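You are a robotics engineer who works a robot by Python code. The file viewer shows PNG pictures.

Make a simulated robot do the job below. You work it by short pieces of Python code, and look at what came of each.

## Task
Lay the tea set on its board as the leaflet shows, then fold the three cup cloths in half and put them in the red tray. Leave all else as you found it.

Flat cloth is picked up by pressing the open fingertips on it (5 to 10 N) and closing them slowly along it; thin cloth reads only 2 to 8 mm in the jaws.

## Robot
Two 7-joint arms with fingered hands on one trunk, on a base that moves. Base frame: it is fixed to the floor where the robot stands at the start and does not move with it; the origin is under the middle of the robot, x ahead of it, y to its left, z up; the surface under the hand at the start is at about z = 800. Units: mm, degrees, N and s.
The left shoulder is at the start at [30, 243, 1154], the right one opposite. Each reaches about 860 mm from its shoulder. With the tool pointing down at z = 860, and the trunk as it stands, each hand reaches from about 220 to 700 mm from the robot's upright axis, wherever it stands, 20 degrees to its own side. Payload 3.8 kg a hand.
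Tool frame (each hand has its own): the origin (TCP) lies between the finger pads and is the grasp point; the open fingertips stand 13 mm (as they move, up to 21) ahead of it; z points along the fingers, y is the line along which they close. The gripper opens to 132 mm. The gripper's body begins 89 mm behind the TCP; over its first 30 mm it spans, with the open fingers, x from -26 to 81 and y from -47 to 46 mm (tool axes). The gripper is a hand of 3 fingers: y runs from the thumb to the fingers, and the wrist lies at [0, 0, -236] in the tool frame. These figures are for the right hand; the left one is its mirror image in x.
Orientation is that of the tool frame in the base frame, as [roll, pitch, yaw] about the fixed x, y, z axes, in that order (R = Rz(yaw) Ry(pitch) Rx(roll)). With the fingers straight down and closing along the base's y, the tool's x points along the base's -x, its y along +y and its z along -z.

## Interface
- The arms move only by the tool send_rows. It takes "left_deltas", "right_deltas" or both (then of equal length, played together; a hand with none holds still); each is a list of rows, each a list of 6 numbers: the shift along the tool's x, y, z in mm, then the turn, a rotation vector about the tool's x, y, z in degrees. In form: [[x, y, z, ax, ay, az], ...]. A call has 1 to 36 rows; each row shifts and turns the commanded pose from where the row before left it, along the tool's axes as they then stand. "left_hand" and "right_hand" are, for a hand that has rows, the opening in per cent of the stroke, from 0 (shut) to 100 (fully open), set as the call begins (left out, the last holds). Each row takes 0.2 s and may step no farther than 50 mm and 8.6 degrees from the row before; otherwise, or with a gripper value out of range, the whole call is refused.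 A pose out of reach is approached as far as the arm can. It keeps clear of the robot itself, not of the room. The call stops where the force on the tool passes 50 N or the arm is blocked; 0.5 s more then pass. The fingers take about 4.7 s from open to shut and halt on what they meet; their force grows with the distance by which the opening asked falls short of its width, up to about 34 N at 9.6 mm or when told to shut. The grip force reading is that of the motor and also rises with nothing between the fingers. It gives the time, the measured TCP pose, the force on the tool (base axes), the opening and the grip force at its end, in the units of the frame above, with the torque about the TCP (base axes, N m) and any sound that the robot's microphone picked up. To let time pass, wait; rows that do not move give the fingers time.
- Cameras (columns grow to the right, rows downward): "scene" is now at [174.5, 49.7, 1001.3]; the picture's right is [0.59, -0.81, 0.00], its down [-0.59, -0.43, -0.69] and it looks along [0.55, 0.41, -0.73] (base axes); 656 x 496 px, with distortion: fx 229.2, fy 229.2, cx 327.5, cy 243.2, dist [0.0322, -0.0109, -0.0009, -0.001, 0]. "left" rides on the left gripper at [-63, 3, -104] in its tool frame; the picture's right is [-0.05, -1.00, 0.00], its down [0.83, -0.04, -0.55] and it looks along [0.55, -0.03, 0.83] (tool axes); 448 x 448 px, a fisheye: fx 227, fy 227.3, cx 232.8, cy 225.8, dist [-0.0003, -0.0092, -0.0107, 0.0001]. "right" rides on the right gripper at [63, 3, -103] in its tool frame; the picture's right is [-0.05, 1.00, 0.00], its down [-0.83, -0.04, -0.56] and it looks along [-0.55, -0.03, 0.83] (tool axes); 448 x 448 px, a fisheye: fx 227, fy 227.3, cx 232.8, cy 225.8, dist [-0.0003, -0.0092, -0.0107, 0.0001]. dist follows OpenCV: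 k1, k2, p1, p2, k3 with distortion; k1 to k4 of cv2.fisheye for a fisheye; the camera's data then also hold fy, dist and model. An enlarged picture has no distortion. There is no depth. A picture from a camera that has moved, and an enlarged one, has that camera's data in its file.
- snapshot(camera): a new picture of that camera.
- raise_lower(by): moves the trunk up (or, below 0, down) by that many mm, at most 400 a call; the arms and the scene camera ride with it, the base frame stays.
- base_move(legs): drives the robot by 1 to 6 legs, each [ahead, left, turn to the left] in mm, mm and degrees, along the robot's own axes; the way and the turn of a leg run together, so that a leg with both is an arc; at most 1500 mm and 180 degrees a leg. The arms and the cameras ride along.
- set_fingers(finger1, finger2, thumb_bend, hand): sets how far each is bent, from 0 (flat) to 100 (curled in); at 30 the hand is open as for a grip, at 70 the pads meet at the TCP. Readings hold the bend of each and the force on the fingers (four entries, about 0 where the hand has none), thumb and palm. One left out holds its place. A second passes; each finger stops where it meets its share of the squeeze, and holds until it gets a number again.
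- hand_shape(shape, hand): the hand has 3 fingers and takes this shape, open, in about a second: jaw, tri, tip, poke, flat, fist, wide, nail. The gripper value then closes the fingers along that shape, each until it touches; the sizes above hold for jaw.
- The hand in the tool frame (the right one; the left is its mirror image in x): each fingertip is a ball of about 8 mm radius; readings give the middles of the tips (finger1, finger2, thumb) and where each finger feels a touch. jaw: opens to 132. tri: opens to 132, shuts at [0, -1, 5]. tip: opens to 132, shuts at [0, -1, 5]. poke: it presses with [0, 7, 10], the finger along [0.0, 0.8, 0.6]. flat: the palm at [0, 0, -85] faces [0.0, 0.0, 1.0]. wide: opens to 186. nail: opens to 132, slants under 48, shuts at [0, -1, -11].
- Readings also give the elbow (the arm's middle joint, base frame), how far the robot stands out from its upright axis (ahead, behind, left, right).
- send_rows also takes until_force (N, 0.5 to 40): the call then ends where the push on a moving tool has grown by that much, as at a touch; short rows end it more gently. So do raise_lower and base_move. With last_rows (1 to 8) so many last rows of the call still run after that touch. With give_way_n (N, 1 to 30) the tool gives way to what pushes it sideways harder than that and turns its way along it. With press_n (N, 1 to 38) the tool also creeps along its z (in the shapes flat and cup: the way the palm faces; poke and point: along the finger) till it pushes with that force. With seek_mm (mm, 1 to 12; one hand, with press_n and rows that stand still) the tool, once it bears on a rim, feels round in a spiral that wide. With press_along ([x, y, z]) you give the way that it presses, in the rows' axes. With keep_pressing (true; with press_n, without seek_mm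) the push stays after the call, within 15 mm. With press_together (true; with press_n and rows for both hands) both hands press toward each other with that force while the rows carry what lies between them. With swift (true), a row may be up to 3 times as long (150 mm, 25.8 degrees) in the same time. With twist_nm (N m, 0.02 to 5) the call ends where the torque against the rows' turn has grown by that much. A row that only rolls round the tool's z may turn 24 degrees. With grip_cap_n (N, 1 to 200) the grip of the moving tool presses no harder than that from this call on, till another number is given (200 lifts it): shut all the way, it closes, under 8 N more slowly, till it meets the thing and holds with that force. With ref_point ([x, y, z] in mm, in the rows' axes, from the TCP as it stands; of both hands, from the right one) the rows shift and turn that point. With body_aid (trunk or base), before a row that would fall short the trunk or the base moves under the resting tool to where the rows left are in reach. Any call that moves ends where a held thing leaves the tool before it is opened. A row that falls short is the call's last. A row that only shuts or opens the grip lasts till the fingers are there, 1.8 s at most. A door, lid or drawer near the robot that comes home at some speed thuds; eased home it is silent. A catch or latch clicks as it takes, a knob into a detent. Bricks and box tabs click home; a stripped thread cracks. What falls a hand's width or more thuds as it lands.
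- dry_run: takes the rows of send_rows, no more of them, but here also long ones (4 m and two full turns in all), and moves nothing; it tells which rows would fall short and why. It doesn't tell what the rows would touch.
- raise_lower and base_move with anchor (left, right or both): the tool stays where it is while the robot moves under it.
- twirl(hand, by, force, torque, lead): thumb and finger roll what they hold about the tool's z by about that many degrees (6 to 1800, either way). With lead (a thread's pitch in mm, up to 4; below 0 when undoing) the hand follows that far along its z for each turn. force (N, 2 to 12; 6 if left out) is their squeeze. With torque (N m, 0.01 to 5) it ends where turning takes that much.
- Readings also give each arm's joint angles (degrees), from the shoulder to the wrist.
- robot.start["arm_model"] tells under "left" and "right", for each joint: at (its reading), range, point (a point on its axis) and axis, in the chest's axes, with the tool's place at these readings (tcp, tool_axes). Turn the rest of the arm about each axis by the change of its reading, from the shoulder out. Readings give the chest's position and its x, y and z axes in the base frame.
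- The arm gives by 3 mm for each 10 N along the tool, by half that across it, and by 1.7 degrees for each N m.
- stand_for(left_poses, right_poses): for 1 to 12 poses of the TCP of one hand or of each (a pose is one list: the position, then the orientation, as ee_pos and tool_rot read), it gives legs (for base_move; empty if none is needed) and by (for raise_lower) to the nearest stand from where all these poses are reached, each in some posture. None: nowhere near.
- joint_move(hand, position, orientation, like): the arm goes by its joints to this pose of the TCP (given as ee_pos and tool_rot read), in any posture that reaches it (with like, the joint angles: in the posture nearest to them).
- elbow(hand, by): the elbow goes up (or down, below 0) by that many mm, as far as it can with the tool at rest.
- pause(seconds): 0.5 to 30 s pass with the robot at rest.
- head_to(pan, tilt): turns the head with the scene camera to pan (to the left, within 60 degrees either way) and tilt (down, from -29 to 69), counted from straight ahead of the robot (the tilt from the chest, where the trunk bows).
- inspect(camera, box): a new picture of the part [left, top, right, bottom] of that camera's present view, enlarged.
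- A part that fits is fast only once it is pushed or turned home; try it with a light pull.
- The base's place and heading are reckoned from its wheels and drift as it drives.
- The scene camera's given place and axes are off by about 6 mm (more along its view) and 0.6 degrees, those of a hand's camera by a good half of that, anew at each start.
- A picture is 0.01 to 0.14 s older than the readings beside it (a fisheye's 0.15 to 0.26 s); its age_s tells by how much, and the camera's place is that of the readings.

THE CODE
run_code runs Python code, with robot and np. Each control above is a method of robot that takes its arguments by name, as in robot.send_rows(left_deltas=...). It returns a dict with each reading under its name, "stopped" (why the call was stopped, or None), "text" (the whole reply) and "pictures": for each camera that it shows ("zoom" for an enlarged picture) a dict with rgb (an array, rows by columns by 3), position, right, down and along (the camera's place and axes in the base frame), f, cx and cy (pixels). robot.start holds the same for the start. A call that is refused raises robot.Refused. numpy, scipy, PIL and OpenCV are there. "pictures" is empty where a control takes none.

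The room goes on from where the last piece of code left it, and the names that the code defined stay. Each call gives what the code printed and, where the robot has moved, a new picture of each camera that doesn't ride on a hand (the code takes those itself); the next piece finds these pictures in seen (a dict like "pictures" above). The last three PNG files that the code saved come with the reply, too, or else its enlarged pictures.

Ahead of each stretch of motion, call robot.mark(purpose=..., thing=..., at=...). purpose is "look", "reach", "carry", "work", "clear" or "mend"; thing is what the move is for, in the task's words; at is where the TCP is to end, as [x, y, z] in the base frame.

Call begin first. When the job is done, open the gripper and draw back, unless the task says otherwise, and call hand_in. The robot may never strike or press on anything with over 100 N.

Request:
begin()

```text
The code runs in /workdir/runs/start0.
time: 0.0
left_ee_pos: [351.0, 446.1, 938.8]
left_tool_rot: [179.6, -0.1, 179.8]
left_force: [0.0, 0.0, 0.0]
left_torque: [0.0, 0.0, 0.0]
left_opening: 131.8
left_grasp_force: 0.0
left_shape: jaw
left_bend: [30.0, 30.0, 30.0]
left_finger forces: [0.0, 0.0, 0.0, 0.1, 0.0, 0.0]
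left_fingertips: [[-12.3, 74.5, 4.8], [12.5, 74.3, 4.2], [0.2, -75.6, 4.0]]
left_joint angles: [13.8, 110.0, -9.3, 115.8, -76.7, 73.1, -63.7]
left_elbow: [82.0, 545.0, 1256.0]
right_ee_pos: [369.8, 11.2, 1014.9]
right_tool_rot: [-179.7, -0.5, 179.9]
right_force: [0.0, 0.0, 0.0]
right_torque: [0.0, 0.0, 0.0]
right_opening: 131.8
right_grasp_force: 0.0
right_shape: jaw
right_bend: [30.0, 30.0, 30.0]
right_finger forces: [0.1, 0.0, 0.0, 0.0, 0.0, 0.0]
right_fingertips: [[12.5, 74.1, 5.2], [-11.8, 74.4, 5.3], [-0.4, -75.7, 4.4]]
right_joint angles: [113.8, 39.3, -75.7, 108.0, 104.7, -87.6, 3.1]
right_elbow: [358.9, -286.0, 1258.0]
trunk travel left (down, up): [-455.0, 27.0]
robot x, y, heading: [-1.0, 2.1, 0.3]
stands out: [440.0, 280.0, 620.0, 340.0]
chest position: [5.3, 0.2, 1159.4]
chest axes: [[0.9699, 0.0, -0.2437], [0.0, 1.0, 0.0], [0.2437, 0.0, 0.9699]]
head pan, tilt: [36.3, 46.6]
at 0 s; pictures: scene
```

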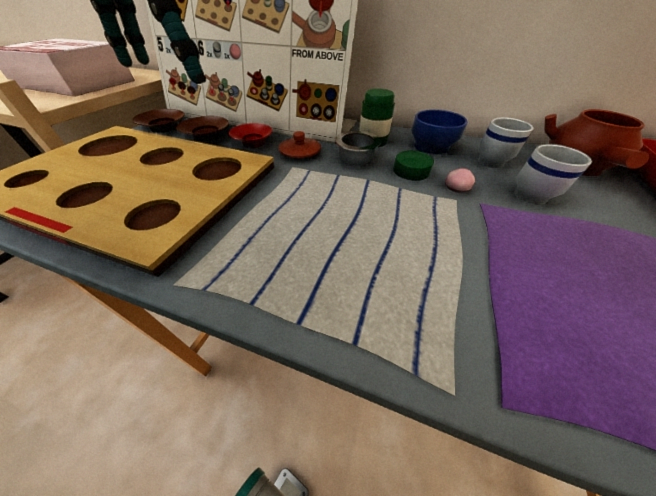

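```python
import cv2, json
from PIL import Image
print(robot.start.keys())
print(robot.start['arm_model'])
def save(p,name,sc=1):
    im=Image.fromarray(p['rgb'])
    if sc!=1: im=im.resize((int(im.width*sc),int(im.height*sc)),Image.LANCZOS)
    im.save(name)
r=robot.inspect(camera='scene',box=[140,0,370,150]); save(r['pictures']['zoom'],'a.png')
print({k:v for k,v in r['pictures']['zoom'].items() if k!='rgb'}, r['pictures']['zoom']['rgb'].shape)
r=robot.snapshot(camera='left'); save(r['pictures']['left'],'b.png',2); L0=r['pictures']['left']
print({k:v for k,v in L0.items() if k!='rgb'})
r=robot.snapshot(camera='right'); save(r['pictures']['right'],'c.png',2); R0=r['pictures']['right']
print(r.keys())
```

```text
dict_keys(['stopped', 'text', 'time', 'left_ee_pos', 'left_tool_rot', 'left_force', 'left_torque', 'left_opening', 'left_grasp_force', 'left_shape', 'left_bend', 'left_finger forces', 'left_fingertips', 'left_joint angles', 'left_elbow', 'right_ee_pos', 'right_tool_rot', 'right_force', 'right_torque', 'right_opening', 'right_grasp_force', 'right_shape', 'right_bend', 'right_finger forces', 'right_fingertips', 'right_joint angles', 'right_elbow', 'trunk travel left (down, up)', 'robot x, y, heading', 'stands out', 'chest position', 'chest axes', 'head pan, tilt', 'pictures', 'arm_model'])
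{'left': {'at': [13.8, 109.97, -9.25, 115.81, -76.65, 73.1, -63.72], 'range': [[-66.0, 170.0], [-23.0, 147.0], [-147.0, 147.0], [2.0, 144.0], [-164.0, 164.0], [-115.0, 115.0], [-172.0, 172.0]], 'point': [[20.0, 173.9, 0.0], [24.9, 242.7, 0.6], [23.8, 333.7, 33.5], [50.6, 545.4, 112.5], [149.1, 529.9, 115.2], [331.7, 444.1, 99.5], [345.0, 444.5, 46.1]], 'axis': [[0.0, -0.9553, -0.2955], [0.9711, -0.0705, 0.2278], [0.0116, -0.9403, -0.3401], [0.079, 0.3399, -0.9371], [-0.9024, 0.4239, 0.0777], [0.4304, 0.8953, 0.1147], [-0.2422, -0.0078, 0.9702]], 'slides': [False, False, False, False, False, False, False], 'tcp': [389.0, 446.0, -129.8], 'tool_axes': [[-0.9702, 0.0029, -0.2422], [0.0009, 1.0, 0.0083], [0.2422, 0.0078, -0.9702]]}, 'right': {'at': [113.83, 39.31, -75.69, 108.0, 104.74, -87.6, 3.08], 'range': [[-66.0, 170.0], [-23.0, 147.0], [-147.0, 147.0], [2.0, 144.0], [-164.0, 164.0], [-115.0, 115.0], [-172.0, 172.0]], 'point': [[20.0, -173.9, 0.0], [38.7, -234.5, 27.4], [120.6, -258.5, 72.7], [318.8, -286.1, 181.2], [341.0, -189.3, 189.8], [333.0, 12.6, 178.1], [346.0, 12.3, 124.6]], 'axis': [[0.0, -0.9553, 0.2955], [0.404, -0.2703, -0.8739], [0.8474, -0.2491, 0.4689], [-0.4767, 0.032, 0.8785], [-0.0394, 0.9976, -0.0577], [0.9706, 0.0519, 0.2351], [0.2357, -0.005, -0.9718]], 'slides': [False, False, False, False, False, False, False], 'tcp': [388.8, 11.4, -51.6], 'tool_axes': [[-0.9718, 0.0018, -0.2357], [0.003, 1.0, -0.0044], [0.2357, -0.005, -0.9718]]}}
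{'position': array([ 174.5,   49.7, 1001.3]), 'right': array([ 0.5915, -0.8063,  0.    ]), 'down': array([-0.5856, -0.4296, -0.6874]), 'along': array([ 0.5543,  0.4066, -0.7262]), 'f': 665.9, 'cx': 532.9, 'cy': 727.9, 'age_s': 0.088} (502, 656, 3)
{'position': array([ 414.4,  448.6, 1043. ]), 'right': array([ 0.0504, -0.9987, -0.0085]), 'down': array([-0.8297, -0.0465,  0.5563]), 'along': array([-0.556 , -0.021 , -0.8309]), 'f': 227.0, 'cx': 232.8, 'cy': 225.8, 'fy': 227.3, 'dist': array([-0.0003, -0.0092, -0.0107,  0.0001]), 'model': 'fisheye', 'age_s': 0.222}
dict_keys(['stopped', 'text', 'taken', 'pictures'])
at 0 s; pictures: a.png, b.png, c.png
```

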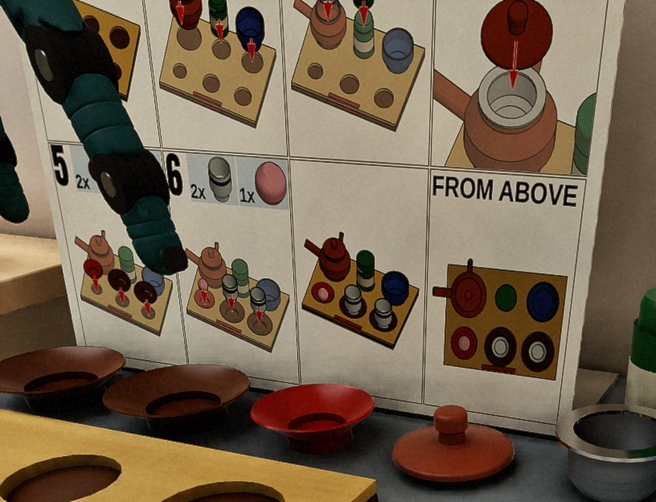

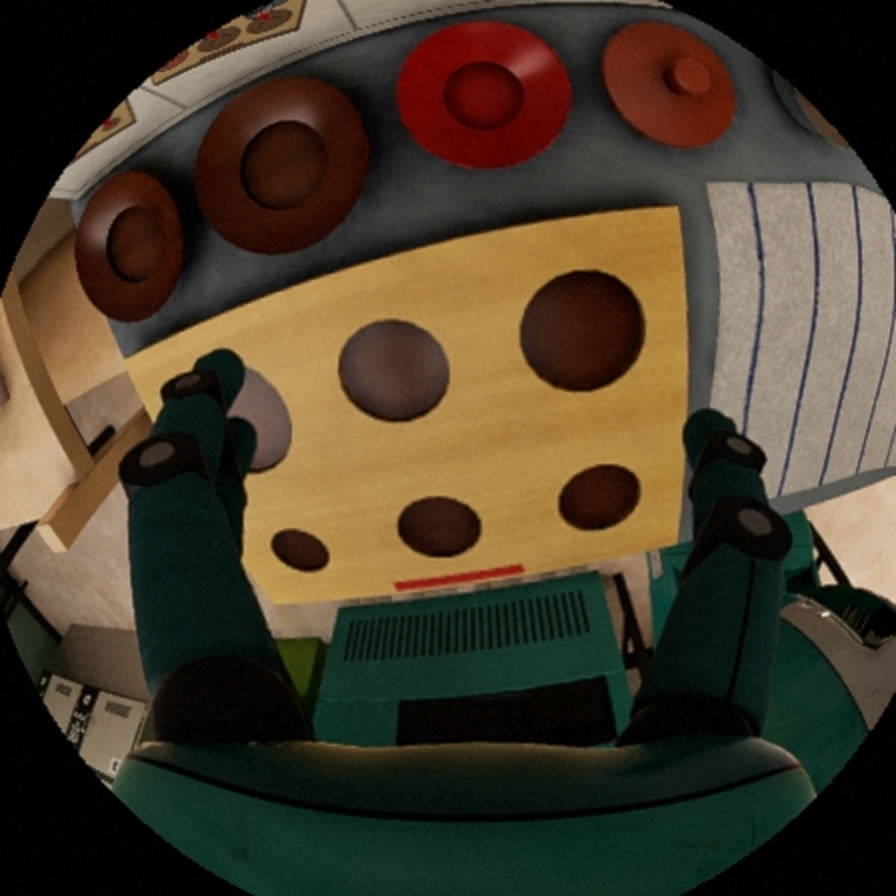

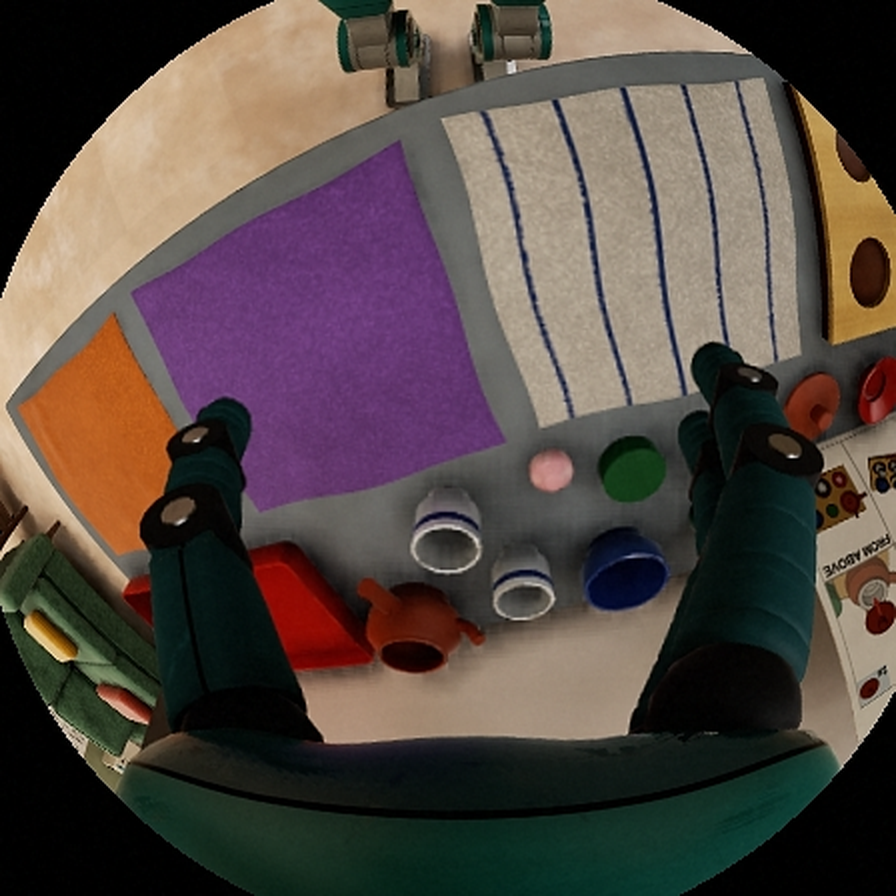

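```python
S0=robot.start['pictures']['scene']
robot.mark(purpose='look',thing='leaflet',at=[351,446,939])
r=robot.head_to(pan=45,tilt=15)
print(r['text'])
S1=robot.snapshot(camera='scene')['pictures']['scene']
print({k:v for k,v in S1.items() if k!='rgb'})
```

```text
time: 1.4
left_ee_pos: [351.0, 446.1, 938.8]
left_tool_rot: [179.6, -0.1, 179.8]
left_force: [0.0, 0.0, 0.0]
left_torque: [0.0, 0.0, 0.0]
left_opening: 131.8
left_grasp_force: 0.0
left_shape: jaw
left_bend: [30.0, 30.0, 30.0]
left_finger forces: [0.0, 0.1, 0.0, 0.1, 0.0, 0.1]
left_fingertips: [[-12.3, 74.5, 4.8], [12.5, 74.3, 4.2], [0.2, -75.6, 4.0]]
left_joint angles: [13.8, 110.0, -9.3, 115.8, -76.6, 73.1, -63.7]
left_elbow: [82.0, 545.0, 1256.0]
right_ee_pos: [369.8, 11.2, 1014.8]
right_tool_rot: [-179.7, -0.5, 179.9]
right_force: [0.0, -0.1, -0.1]
right_torque: [0.01, 0.0, 0.0]
right_opening: 131.8
right_grasp_force: 0.1
right_shape: jaw
right_bend: [30.0, 30.0, 30.0]
right_finger forces: [0.0, 0.0, 0.0, 0.0, 0.0, 0.1]
right_fingertips: [[12.5, 74.1, 5.2], [-11.8, 74.4, 5.3], [-0.4, -75.7, 4.4]]
right_joint angles: [113.8, 39.3, -75.7, 108.0, 104.7, -87.6, 3.1]
right_elbow: [358.9, -286.0, 1258.0]
trunk travel left (down, up): [-455.0, 27.0]
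robot x, y, heading: [-1.0, 2.1, 0.3]
stands out: [440.0, 280.0, 620.0, 340.0]
chest position: [5.3, 0.2, 1159.4]
chest axes: [[0.9698, 0.0, -0.2437], [0.0, 1.0, 0.0], [0.2437, 0.0, 0.9698]]
head pan, tilt: [45.1, 14.9]
{'position': array([ 176.7,   70.1, 1053.2]), 'right': array([ 0.7078, -0.7064,  0.    ]), 'down': array([-0.1821, -0.1825, -0.9662]), 'along': array([ 0.6825,  0.6839, -0.2578]), 'f': 229.2, 'cx': 327.5, 'cy': 243.2, 'fy': 229.2, 'dist': array([ 0.0322, -0.0109, -0.0009, -0.001 ,  0.    ]), 'model': 'radial', 'age_s': 0.094}
at 1 s; pictures: scene
```

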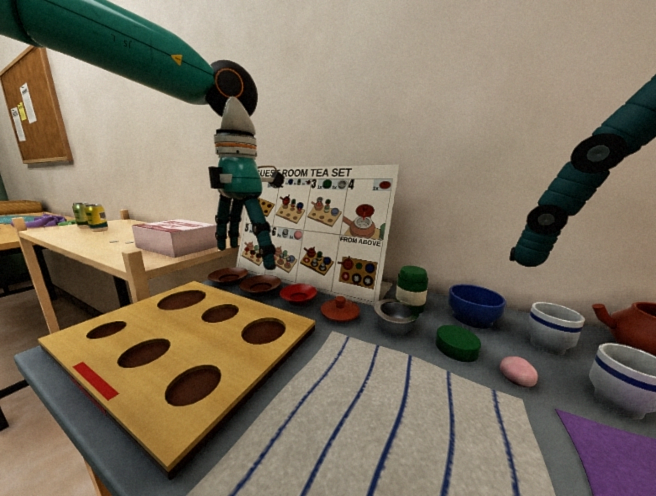

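```python
r=robot.inspect(camera='scene',box=[230,155,410,305]); save(r['pictures']['zoom'],'a.png',1.6)
r=robot.inspect(camera='scene',box=[270,170,350,235]); save(r['pictures']['zoom'],'b.png',1.6)
r=robot.inspect(camera='scene',box=[325,232,395,295]); save(r['pictures']['zoom'],'c.png',1.6)
```

```text
at 1 s; pictures: a.png, b.png, c.png
```

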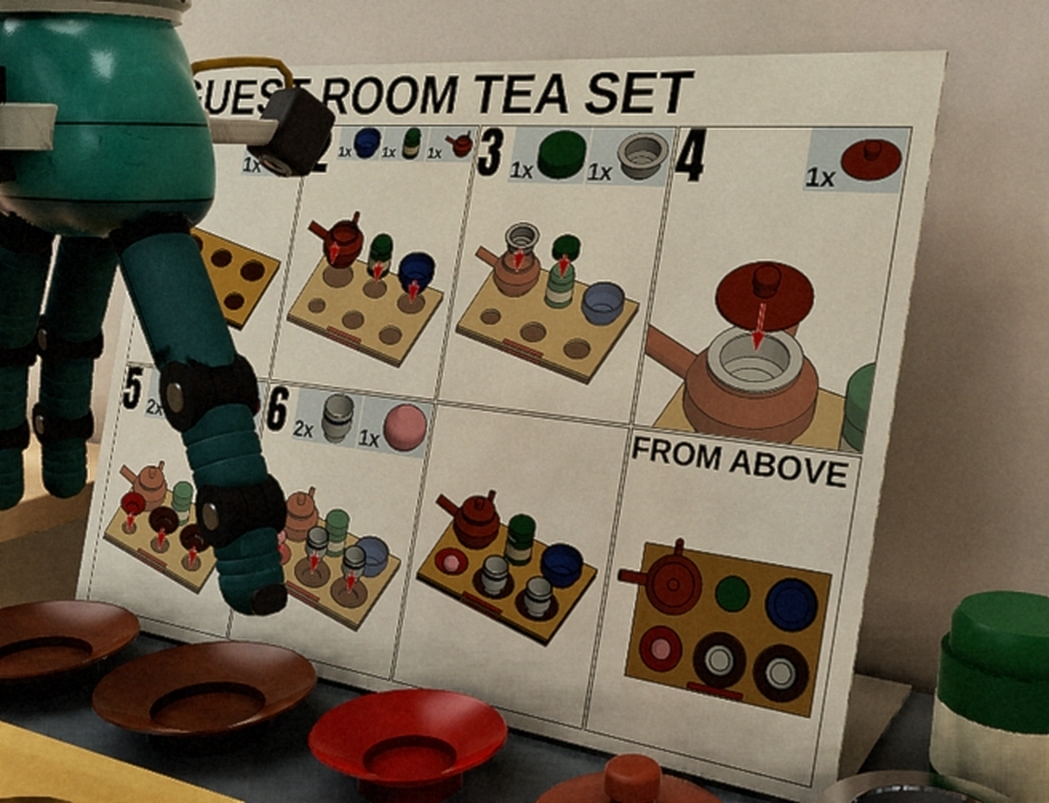

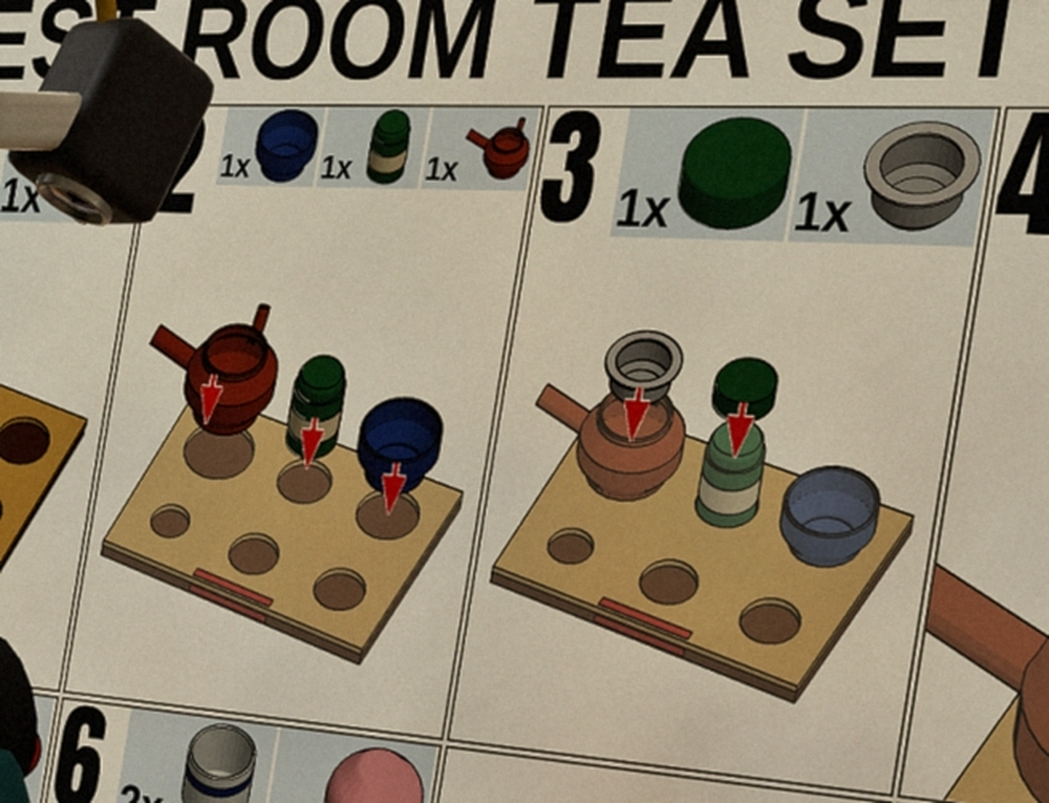

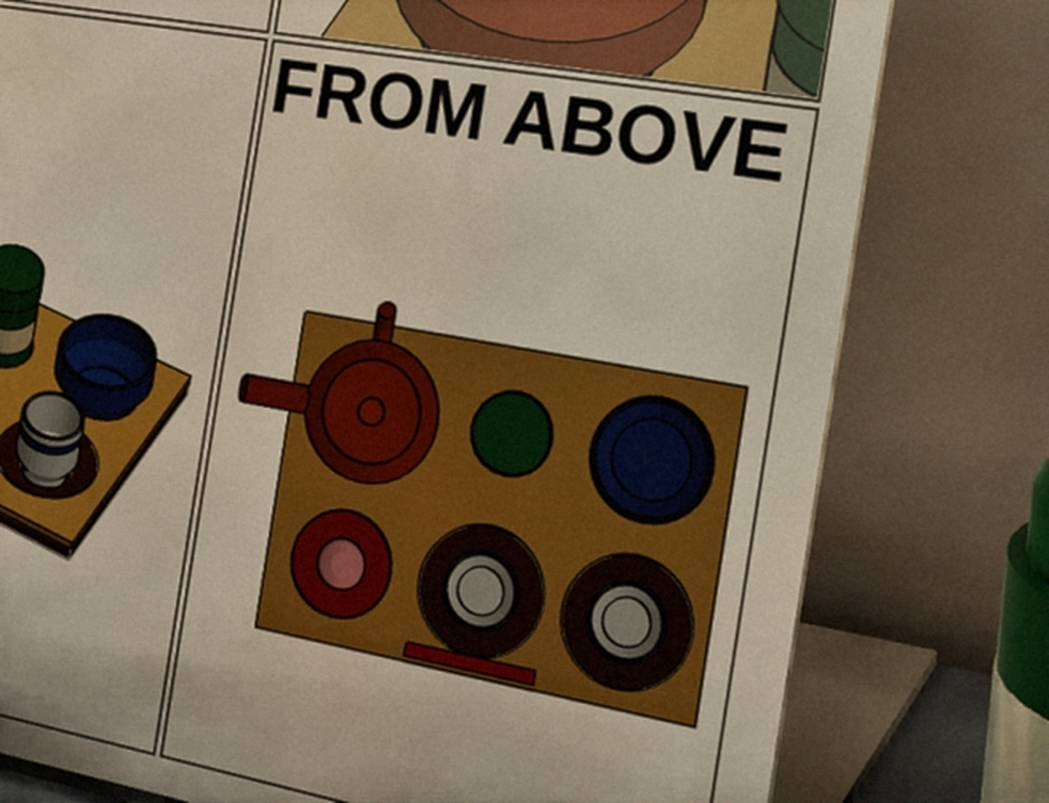

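```python
r=robot.inspect(camera='scene',box=[232,222,312,285]); save(r['pictures']['zoom'],'a.png',1.6)
Z={}
Z['s1_mid']=robot.inspect(camera='scene',box=[310,255,520,375])['pictures']['zoom']; save(Z['s1_mid'],'b.png',1.6)
Z['s1_sauc']=robot.inspect(camera='scene',box=[195,245,375,340])['pictures']['zoom']
Z['s1_board']=robot.inspect(camera='scene',box=[25,265,330,485])['pictures']['zoom']
Z['s1_cups']=robot.inspect(camera='scene',box=[430,270,656,440])['pictures']['zoom']
robot.mark(purpose='look',thing='teapot, cloths and red tray',at=[370,11,1015])
r=robot.head_to(pan=-12,tilt=35)
S2=robot.snapshot(camera='scene')['pictures']['scene']
print({k:v for k,v in S2.items() if k!='rgb'})
save(S2,'c.png',2)
```

```text
{'position': array([ 197.6,  -19.2, 1019.2]), 'right': array([-0.2065, -0.9785,  0.    ]), 'down': array([-0.5611,  0.1184, -0.8192]), 'along': array([ 0.8016, -0.1691, -0.5735]), 'f': 229.2, 'cx': 327.5, 'cy': 243.2, 'fy': 229.2, 'dist': array([ 0.0322, -0.0109, -0.0009, -0.001 ,  0.    ]), 'model': 'radial', 'age_s': 0.091}
at 3 s; pictures: scene, a.png, b.png, c.png
```

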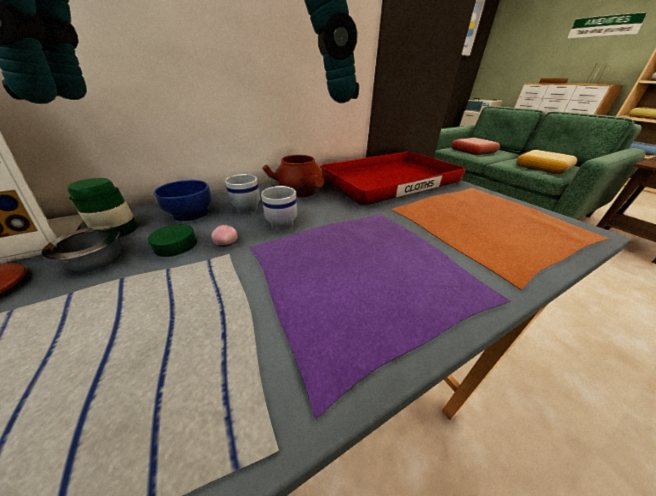

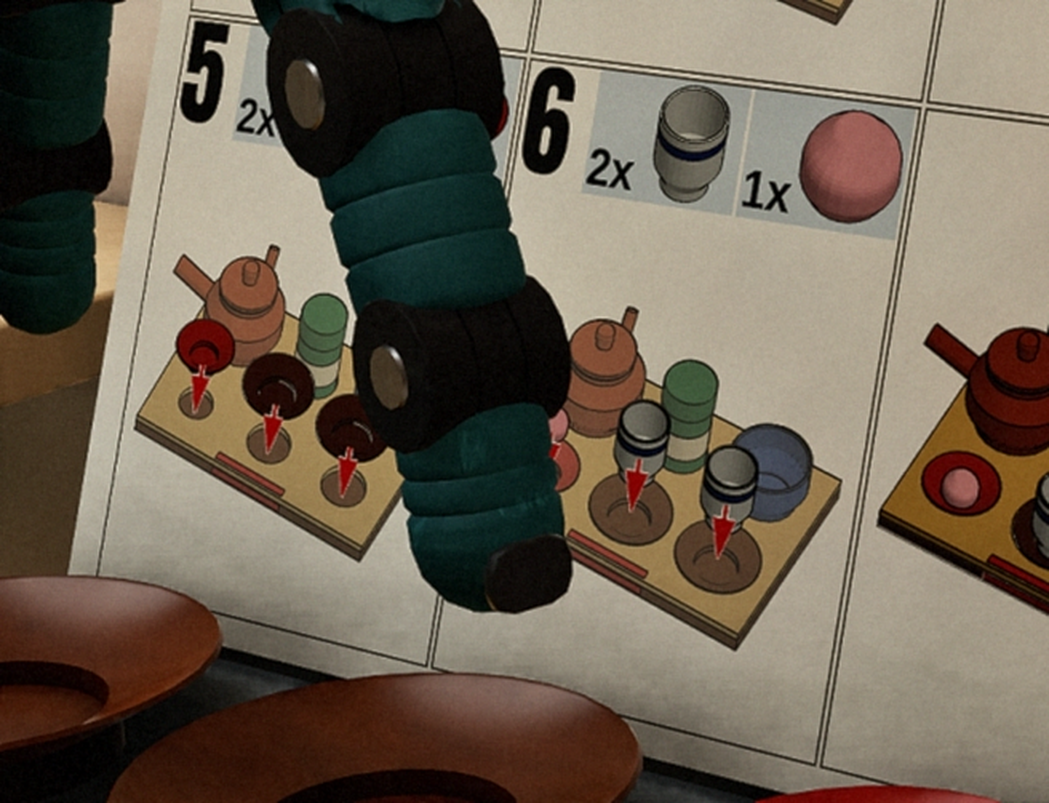

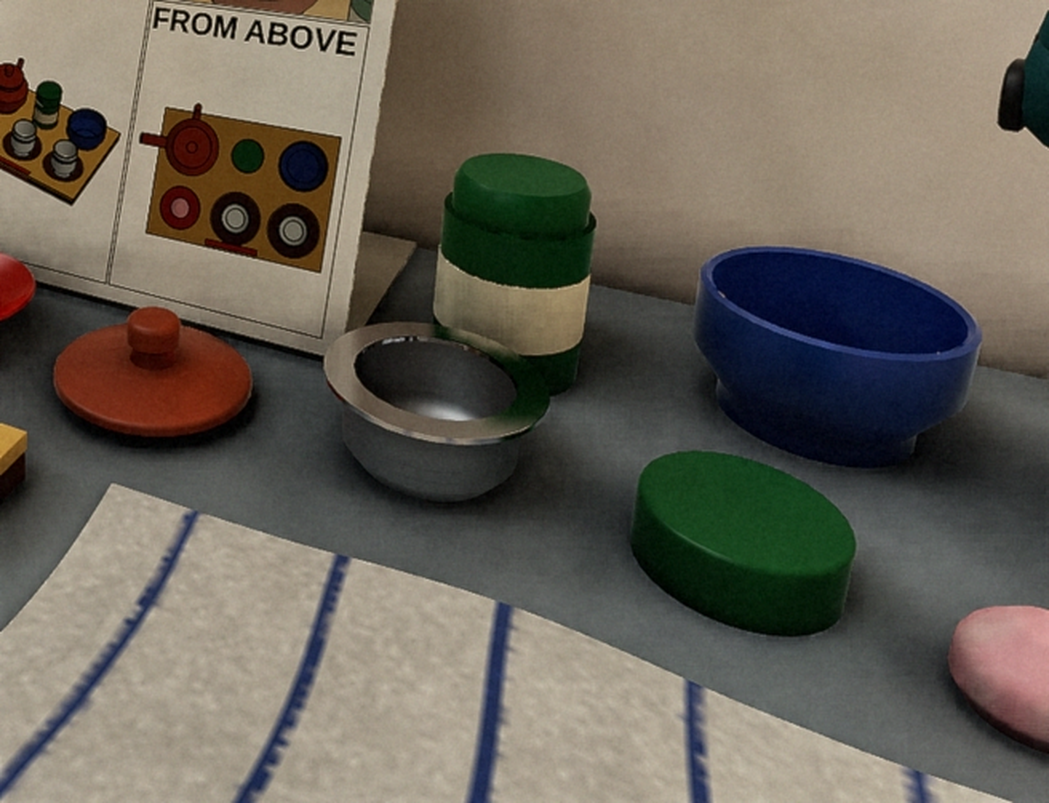

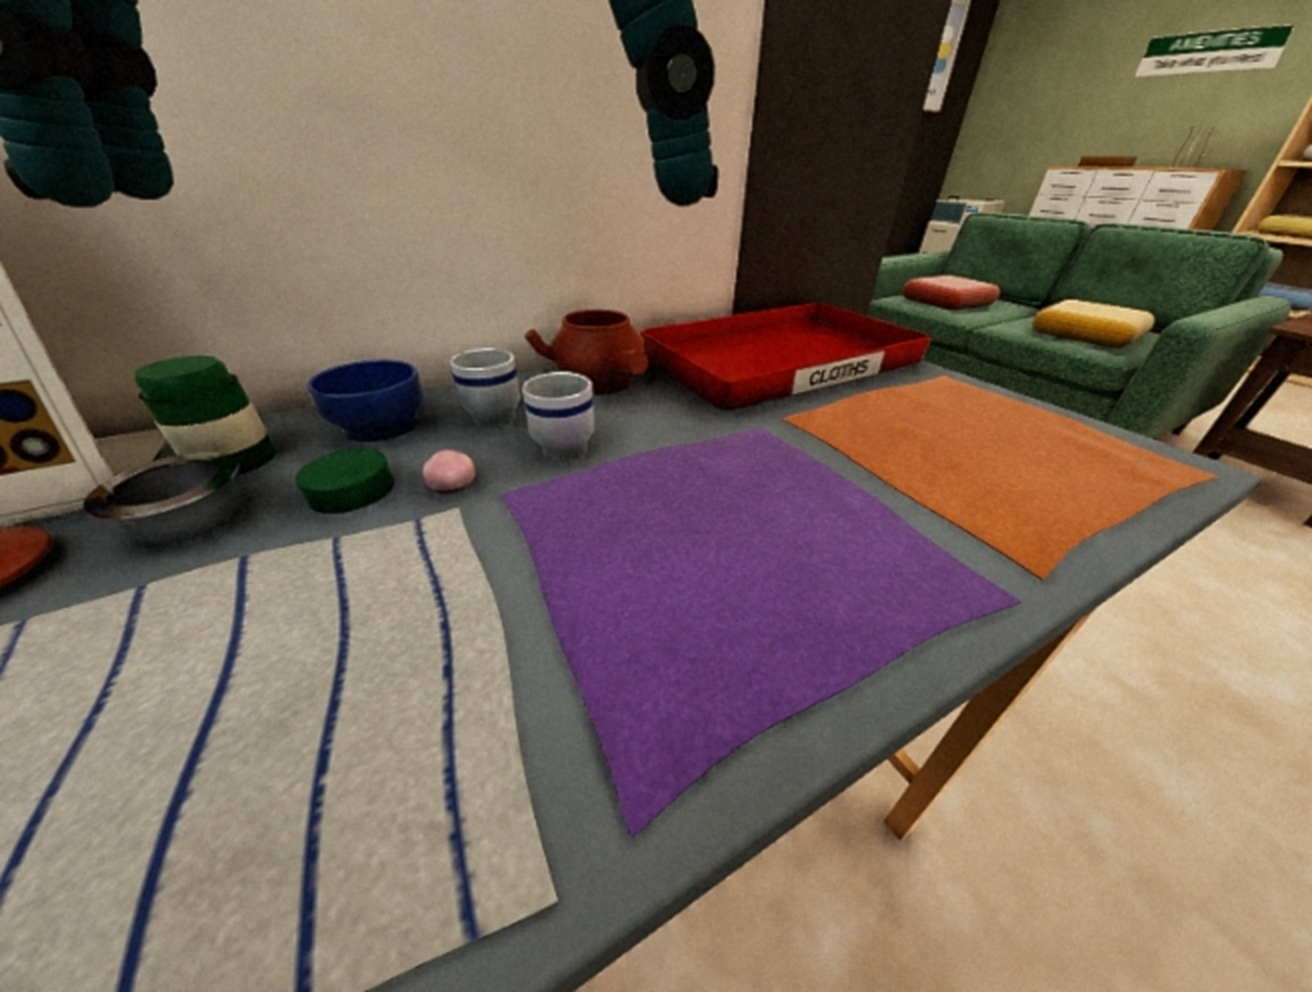

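```python
from scipy.spatial.transform import Rotation as Rot, Slerp
from scipy.optimize import least_squares
def camR(p): 
    M=np.array([p['right'],p['down'],p['along']],float)
    u,s,vt=np.linalg.svd(M); return u@vt
def proj(p,X):
    X=np.asarray(X,float); sh=X.shape[:-1]
    Y=(X.reshape(-1,3)-p['position'])@camR(p).T
    fx=p['f']; fy=p.get('fy',fx); m=p.get('model')
    if m=='fisheye':
        r=np.hypot(Y[:,0],Y[:,1]); th=np.arctan2(r,Y[:,2]); k=p['dist']
        td=th*(1+k[0]*th**2+k[1]*th**4+k[2]*th**6+k[3]*th**8)
        x=Y[:,0]/np.maximum(r,1e-9)*td; y=Y[:,1]/np.maximum(r,1e-9)*td
        bad=th>1.45
    else:
        z=np.maximum(Y[:,2],1e-6); x=Y[:,0]/z; y=Y[:,1]/z; bad=Y[:,2]<1
        if m=='radial':
            k1,k2,p1,p2,k3=p['dist']; r2=x*x+y*y; bad=bad|(r2>3.6)
            f=1+k1*r2+k2*r2**2+k3*r2**3
            x,y=x*f+2*p1*x*y+p2*(r2+2*x*x), y*f+p1*(r2+2*y*y)+2*p2*x*y
    uv=np.stack([fx*x+p['cx'],fy*y+p['cy']],-1); uv[bad]=-1e4
    return uv.reshape(sh+(2,))
def ray(p,uv):
    uv=np.asarray(uv,float).reshape(-1,2)
    fx=p['f']; fy=p.get('fy',fx); m=p.get('model')
    x=(uv[:,0]-p['cx'])/fx; y=(uv[:,1]-p['cy'])/fy
    if m=='fisheye':
        k=p['dist']; td=np.hypot(x,y); th=td.copy()
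        for _ in range(30): th=td/(1+k[0]*th**2+k[1]*th**4+k[2]*th**6+k[3]*th**8)
        d=np.stack([x/np.maximum(td,1e-9)*np.sin(th),y/np.maximum(td,1e-9)*np.sin(th),np.cos(th)],-1)
    else:
        if m=='radial':
            k1,k2,p1,p2,k3=p['dist']; x0,y0=x.copy(),y.copy()
            for _ in range(40):
                r2=x*x+y*y; f=1+k1*r2+k2*r2**2+k3*r2**3
                x,y=(x0-2*p1*x*y-p2*(r2+2*x*x))/f,(y0-p1*(r2+2*y*y)-2*p2*x*y)/f
        d=np.stack([x,y,np.ones_like(x)],-1); d/=np.linalg.norm(d,axis=1)[:,None]
    return d@camR(p)
def onz(p,uv,z):
    d=ray(p,uv); t=(z-p['position'][2])/d[:,2]
    return np.squeeze(p['position']+d*t[:,None])
def tri(obs):
    A=np.zeros((3,3)); b=np.zeros(3)
    for p,uv in obs:
        d=ray(p,uv)[0]; M=np.eye(3)-np.outer(d,d); A+=M; b+=M@p['position']
    X=np.linalg.solve(A,b)
    res=[float(np.linalg.norm(np.cross(X-p['position'],ray(p,uv)[0]))) for p,uv in obs]
    return X.round(1),np.round(res,1)
def topdown(p,z,xr,yr,s=1.5,grid=50,name=None,gain=1.0):
    # picture: up = +x, left = +y
    xs=np.arange(xr[1],xr[0],-1/s); ys=np.arange(yr[1],yr[0],-1/s)
    X,Y=np.meshgrid(xs,ys,indexing='ij'); P=np.stack([X,Y,np.full_like(X,z)],-1)
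    uv=proj(p,P).astype(np.float32)
    im=cv2.remap(np.ascontiguousarray(p['rgb']),uv[...,0],uv[...,1],cv2.INTER_CUBIC)
    if gain!=1: im=(255*(im/255.)**(1/gain)).astype(np.uint8)
    if grid:
        ov=im.copy()
        for x in np.arange(np.ceil(xr[0]/grid)*grid,xr[1],grid):
            r=int(round((xr[1]-x)*s)); cv2.line(ov,(0,r),(im.shape[1],r),(0,255,255),1); cv2.putText(im,str(int(x)),(2,r-2),0,0.4,(255,255,0),1);cv2.putText(ov,str(int(x)),(2,r-2),0,0.4,(255,255,0),1)
        for y in np.arange(np.ceil(yr[0]/grid)*grid,yr[1],grid):
            c=int(round((yr[1]-y)*s)); cv2.line(ov,(c,0),(c,im.shape[0]),(0,255,255),1); cv2.putText(im,str(int(y)),(c+2,12),0,0.4,(255,255,0),1);cv2.putText(ov,str(int(y)),(c+2,12),0,0.4,(255,255,0),1)
        im=cv2.addWeighted(im,0.7,ov,0.3,0)
    if name: Image.fromarray(im).save(name)
    return im
topdown(R0,800,(180,760),(-700,400),1.2,name='a.png',gain=1.3)
topdown(L0,800,(180,700),(150,750),1.8,name='b.png',gain=1.3)
topdown(S2,800,(180,760),(-700,400),1.2,name='c.png',gain=1.3)
Z['s2_pot']=robot.inspect(camera='scene',box=[215,140,345,240])['pictures']['zoom']
Z['s2_tray']=robot.inspect(camera='scene',box=[310,125,480,225])['pictures']['zoom']
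Z['s2_mid']=robot.inspect(camera='scene',box=[30,160,250,290])['pictures']['zoom']
```

```text
at 3 s; pictures: a.png, b.png, c.png
```

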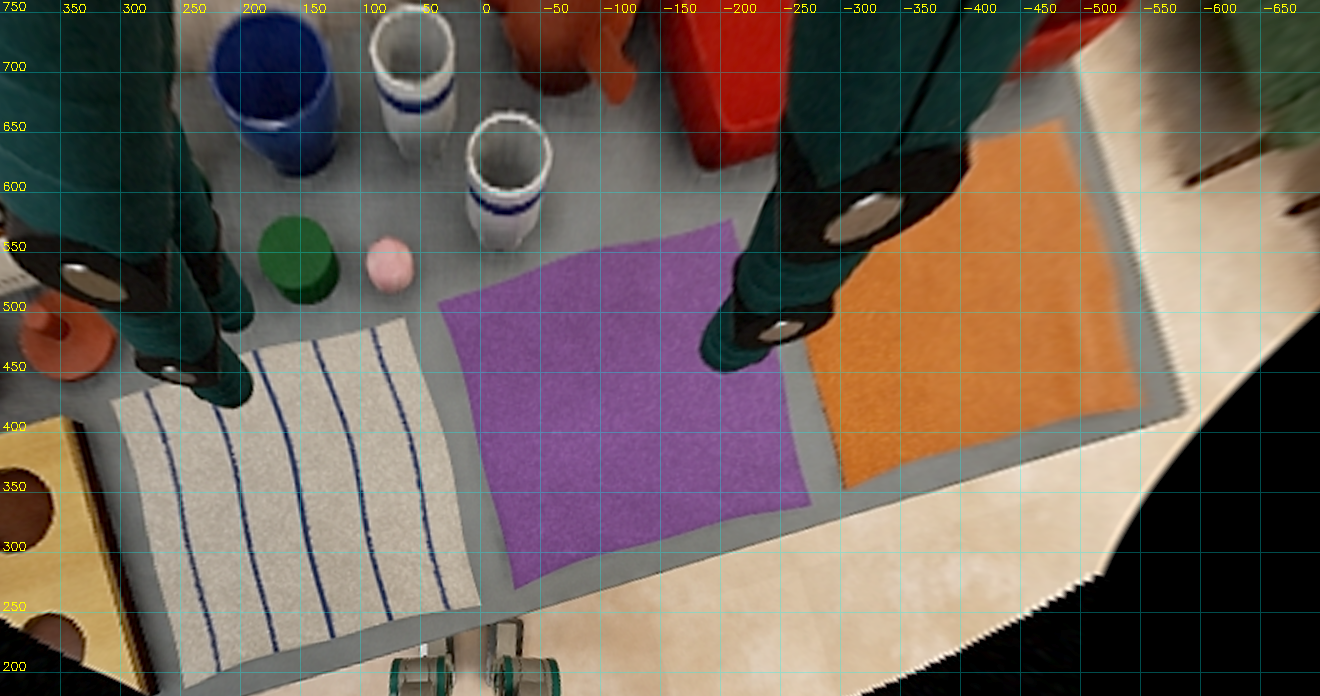

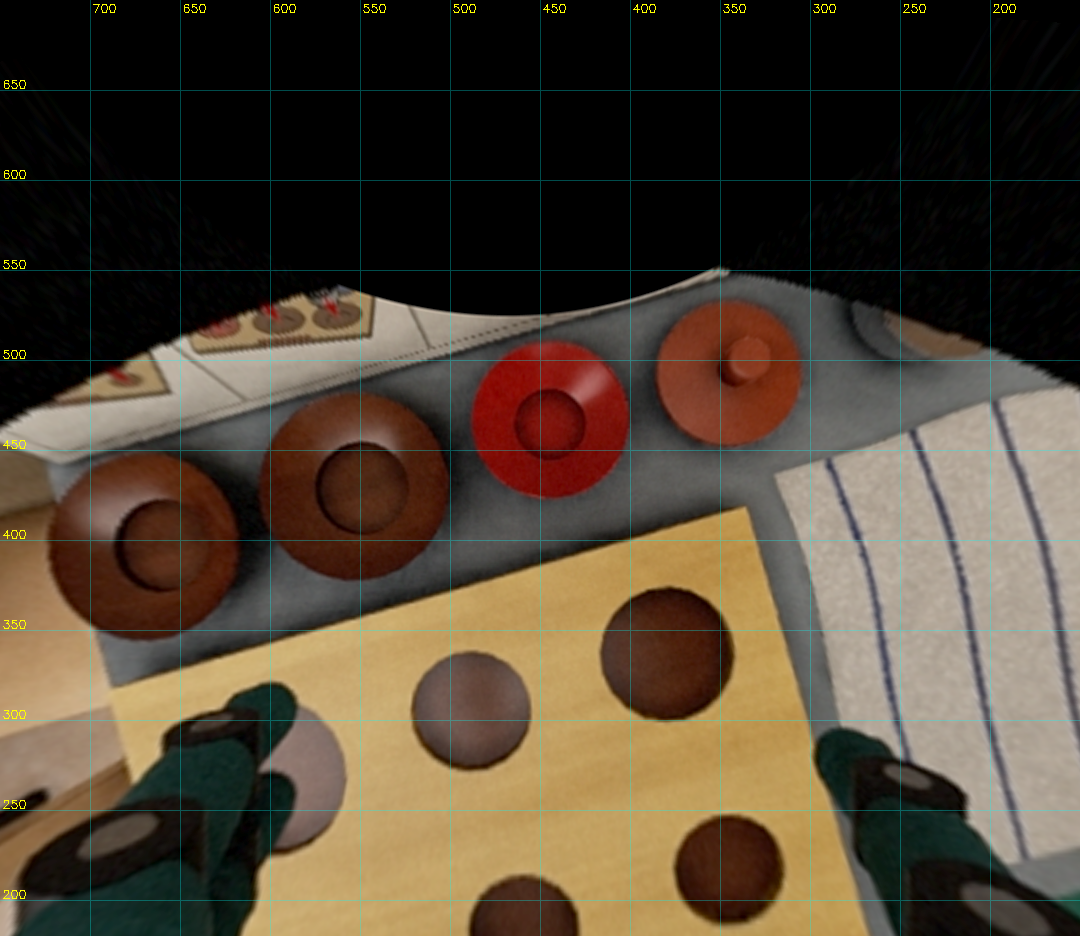

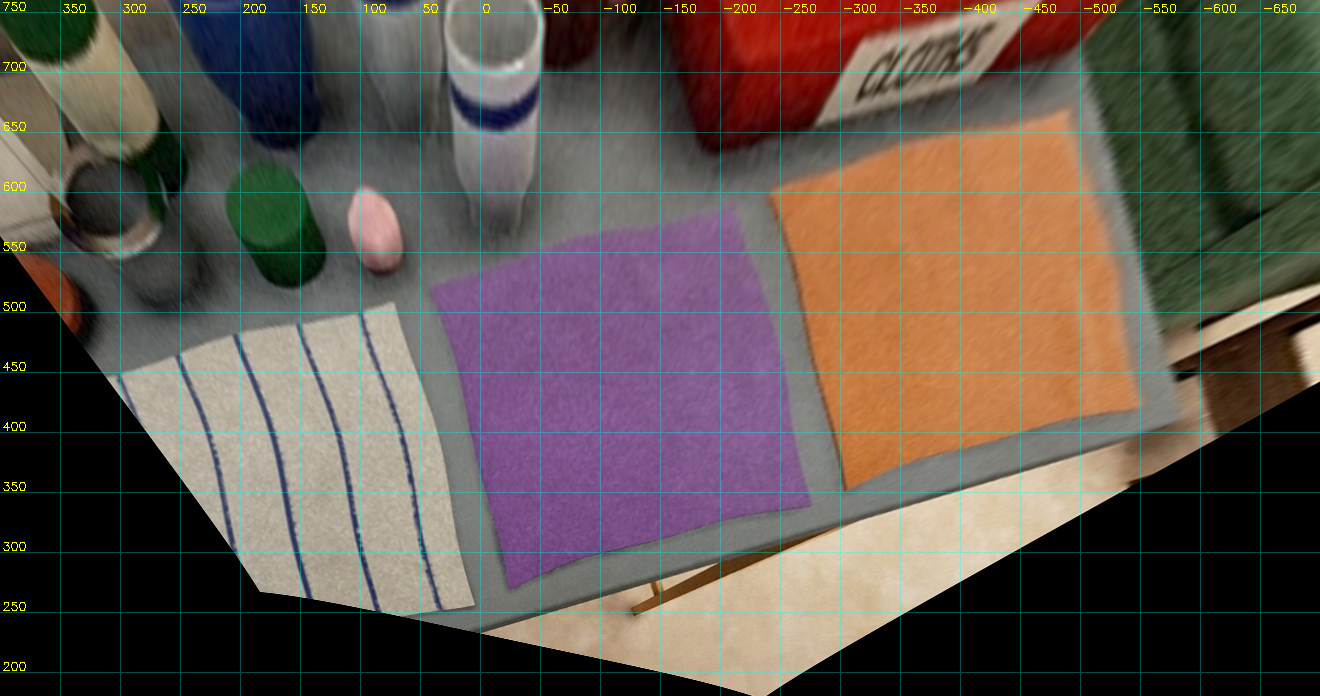

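```python
def savg(p,name,sc=1.6,g=1.4):
    im=(255*(p['rgb']/255.)**(1/g)).astype(np.uint8)
    im=Image.fromarray(im); im.resize((int(im.width*sc),int(im.height*sc)),Image.LANCZOS).save(name)
savg(Z['s2_pot'],'a.png',2); savg(Z['s1_sauc'],'b.png',2); savg(Z['s2_tray'],'c.png',2)
```

```text
at 3 s; pictures: a.png, b.png, c.png
```

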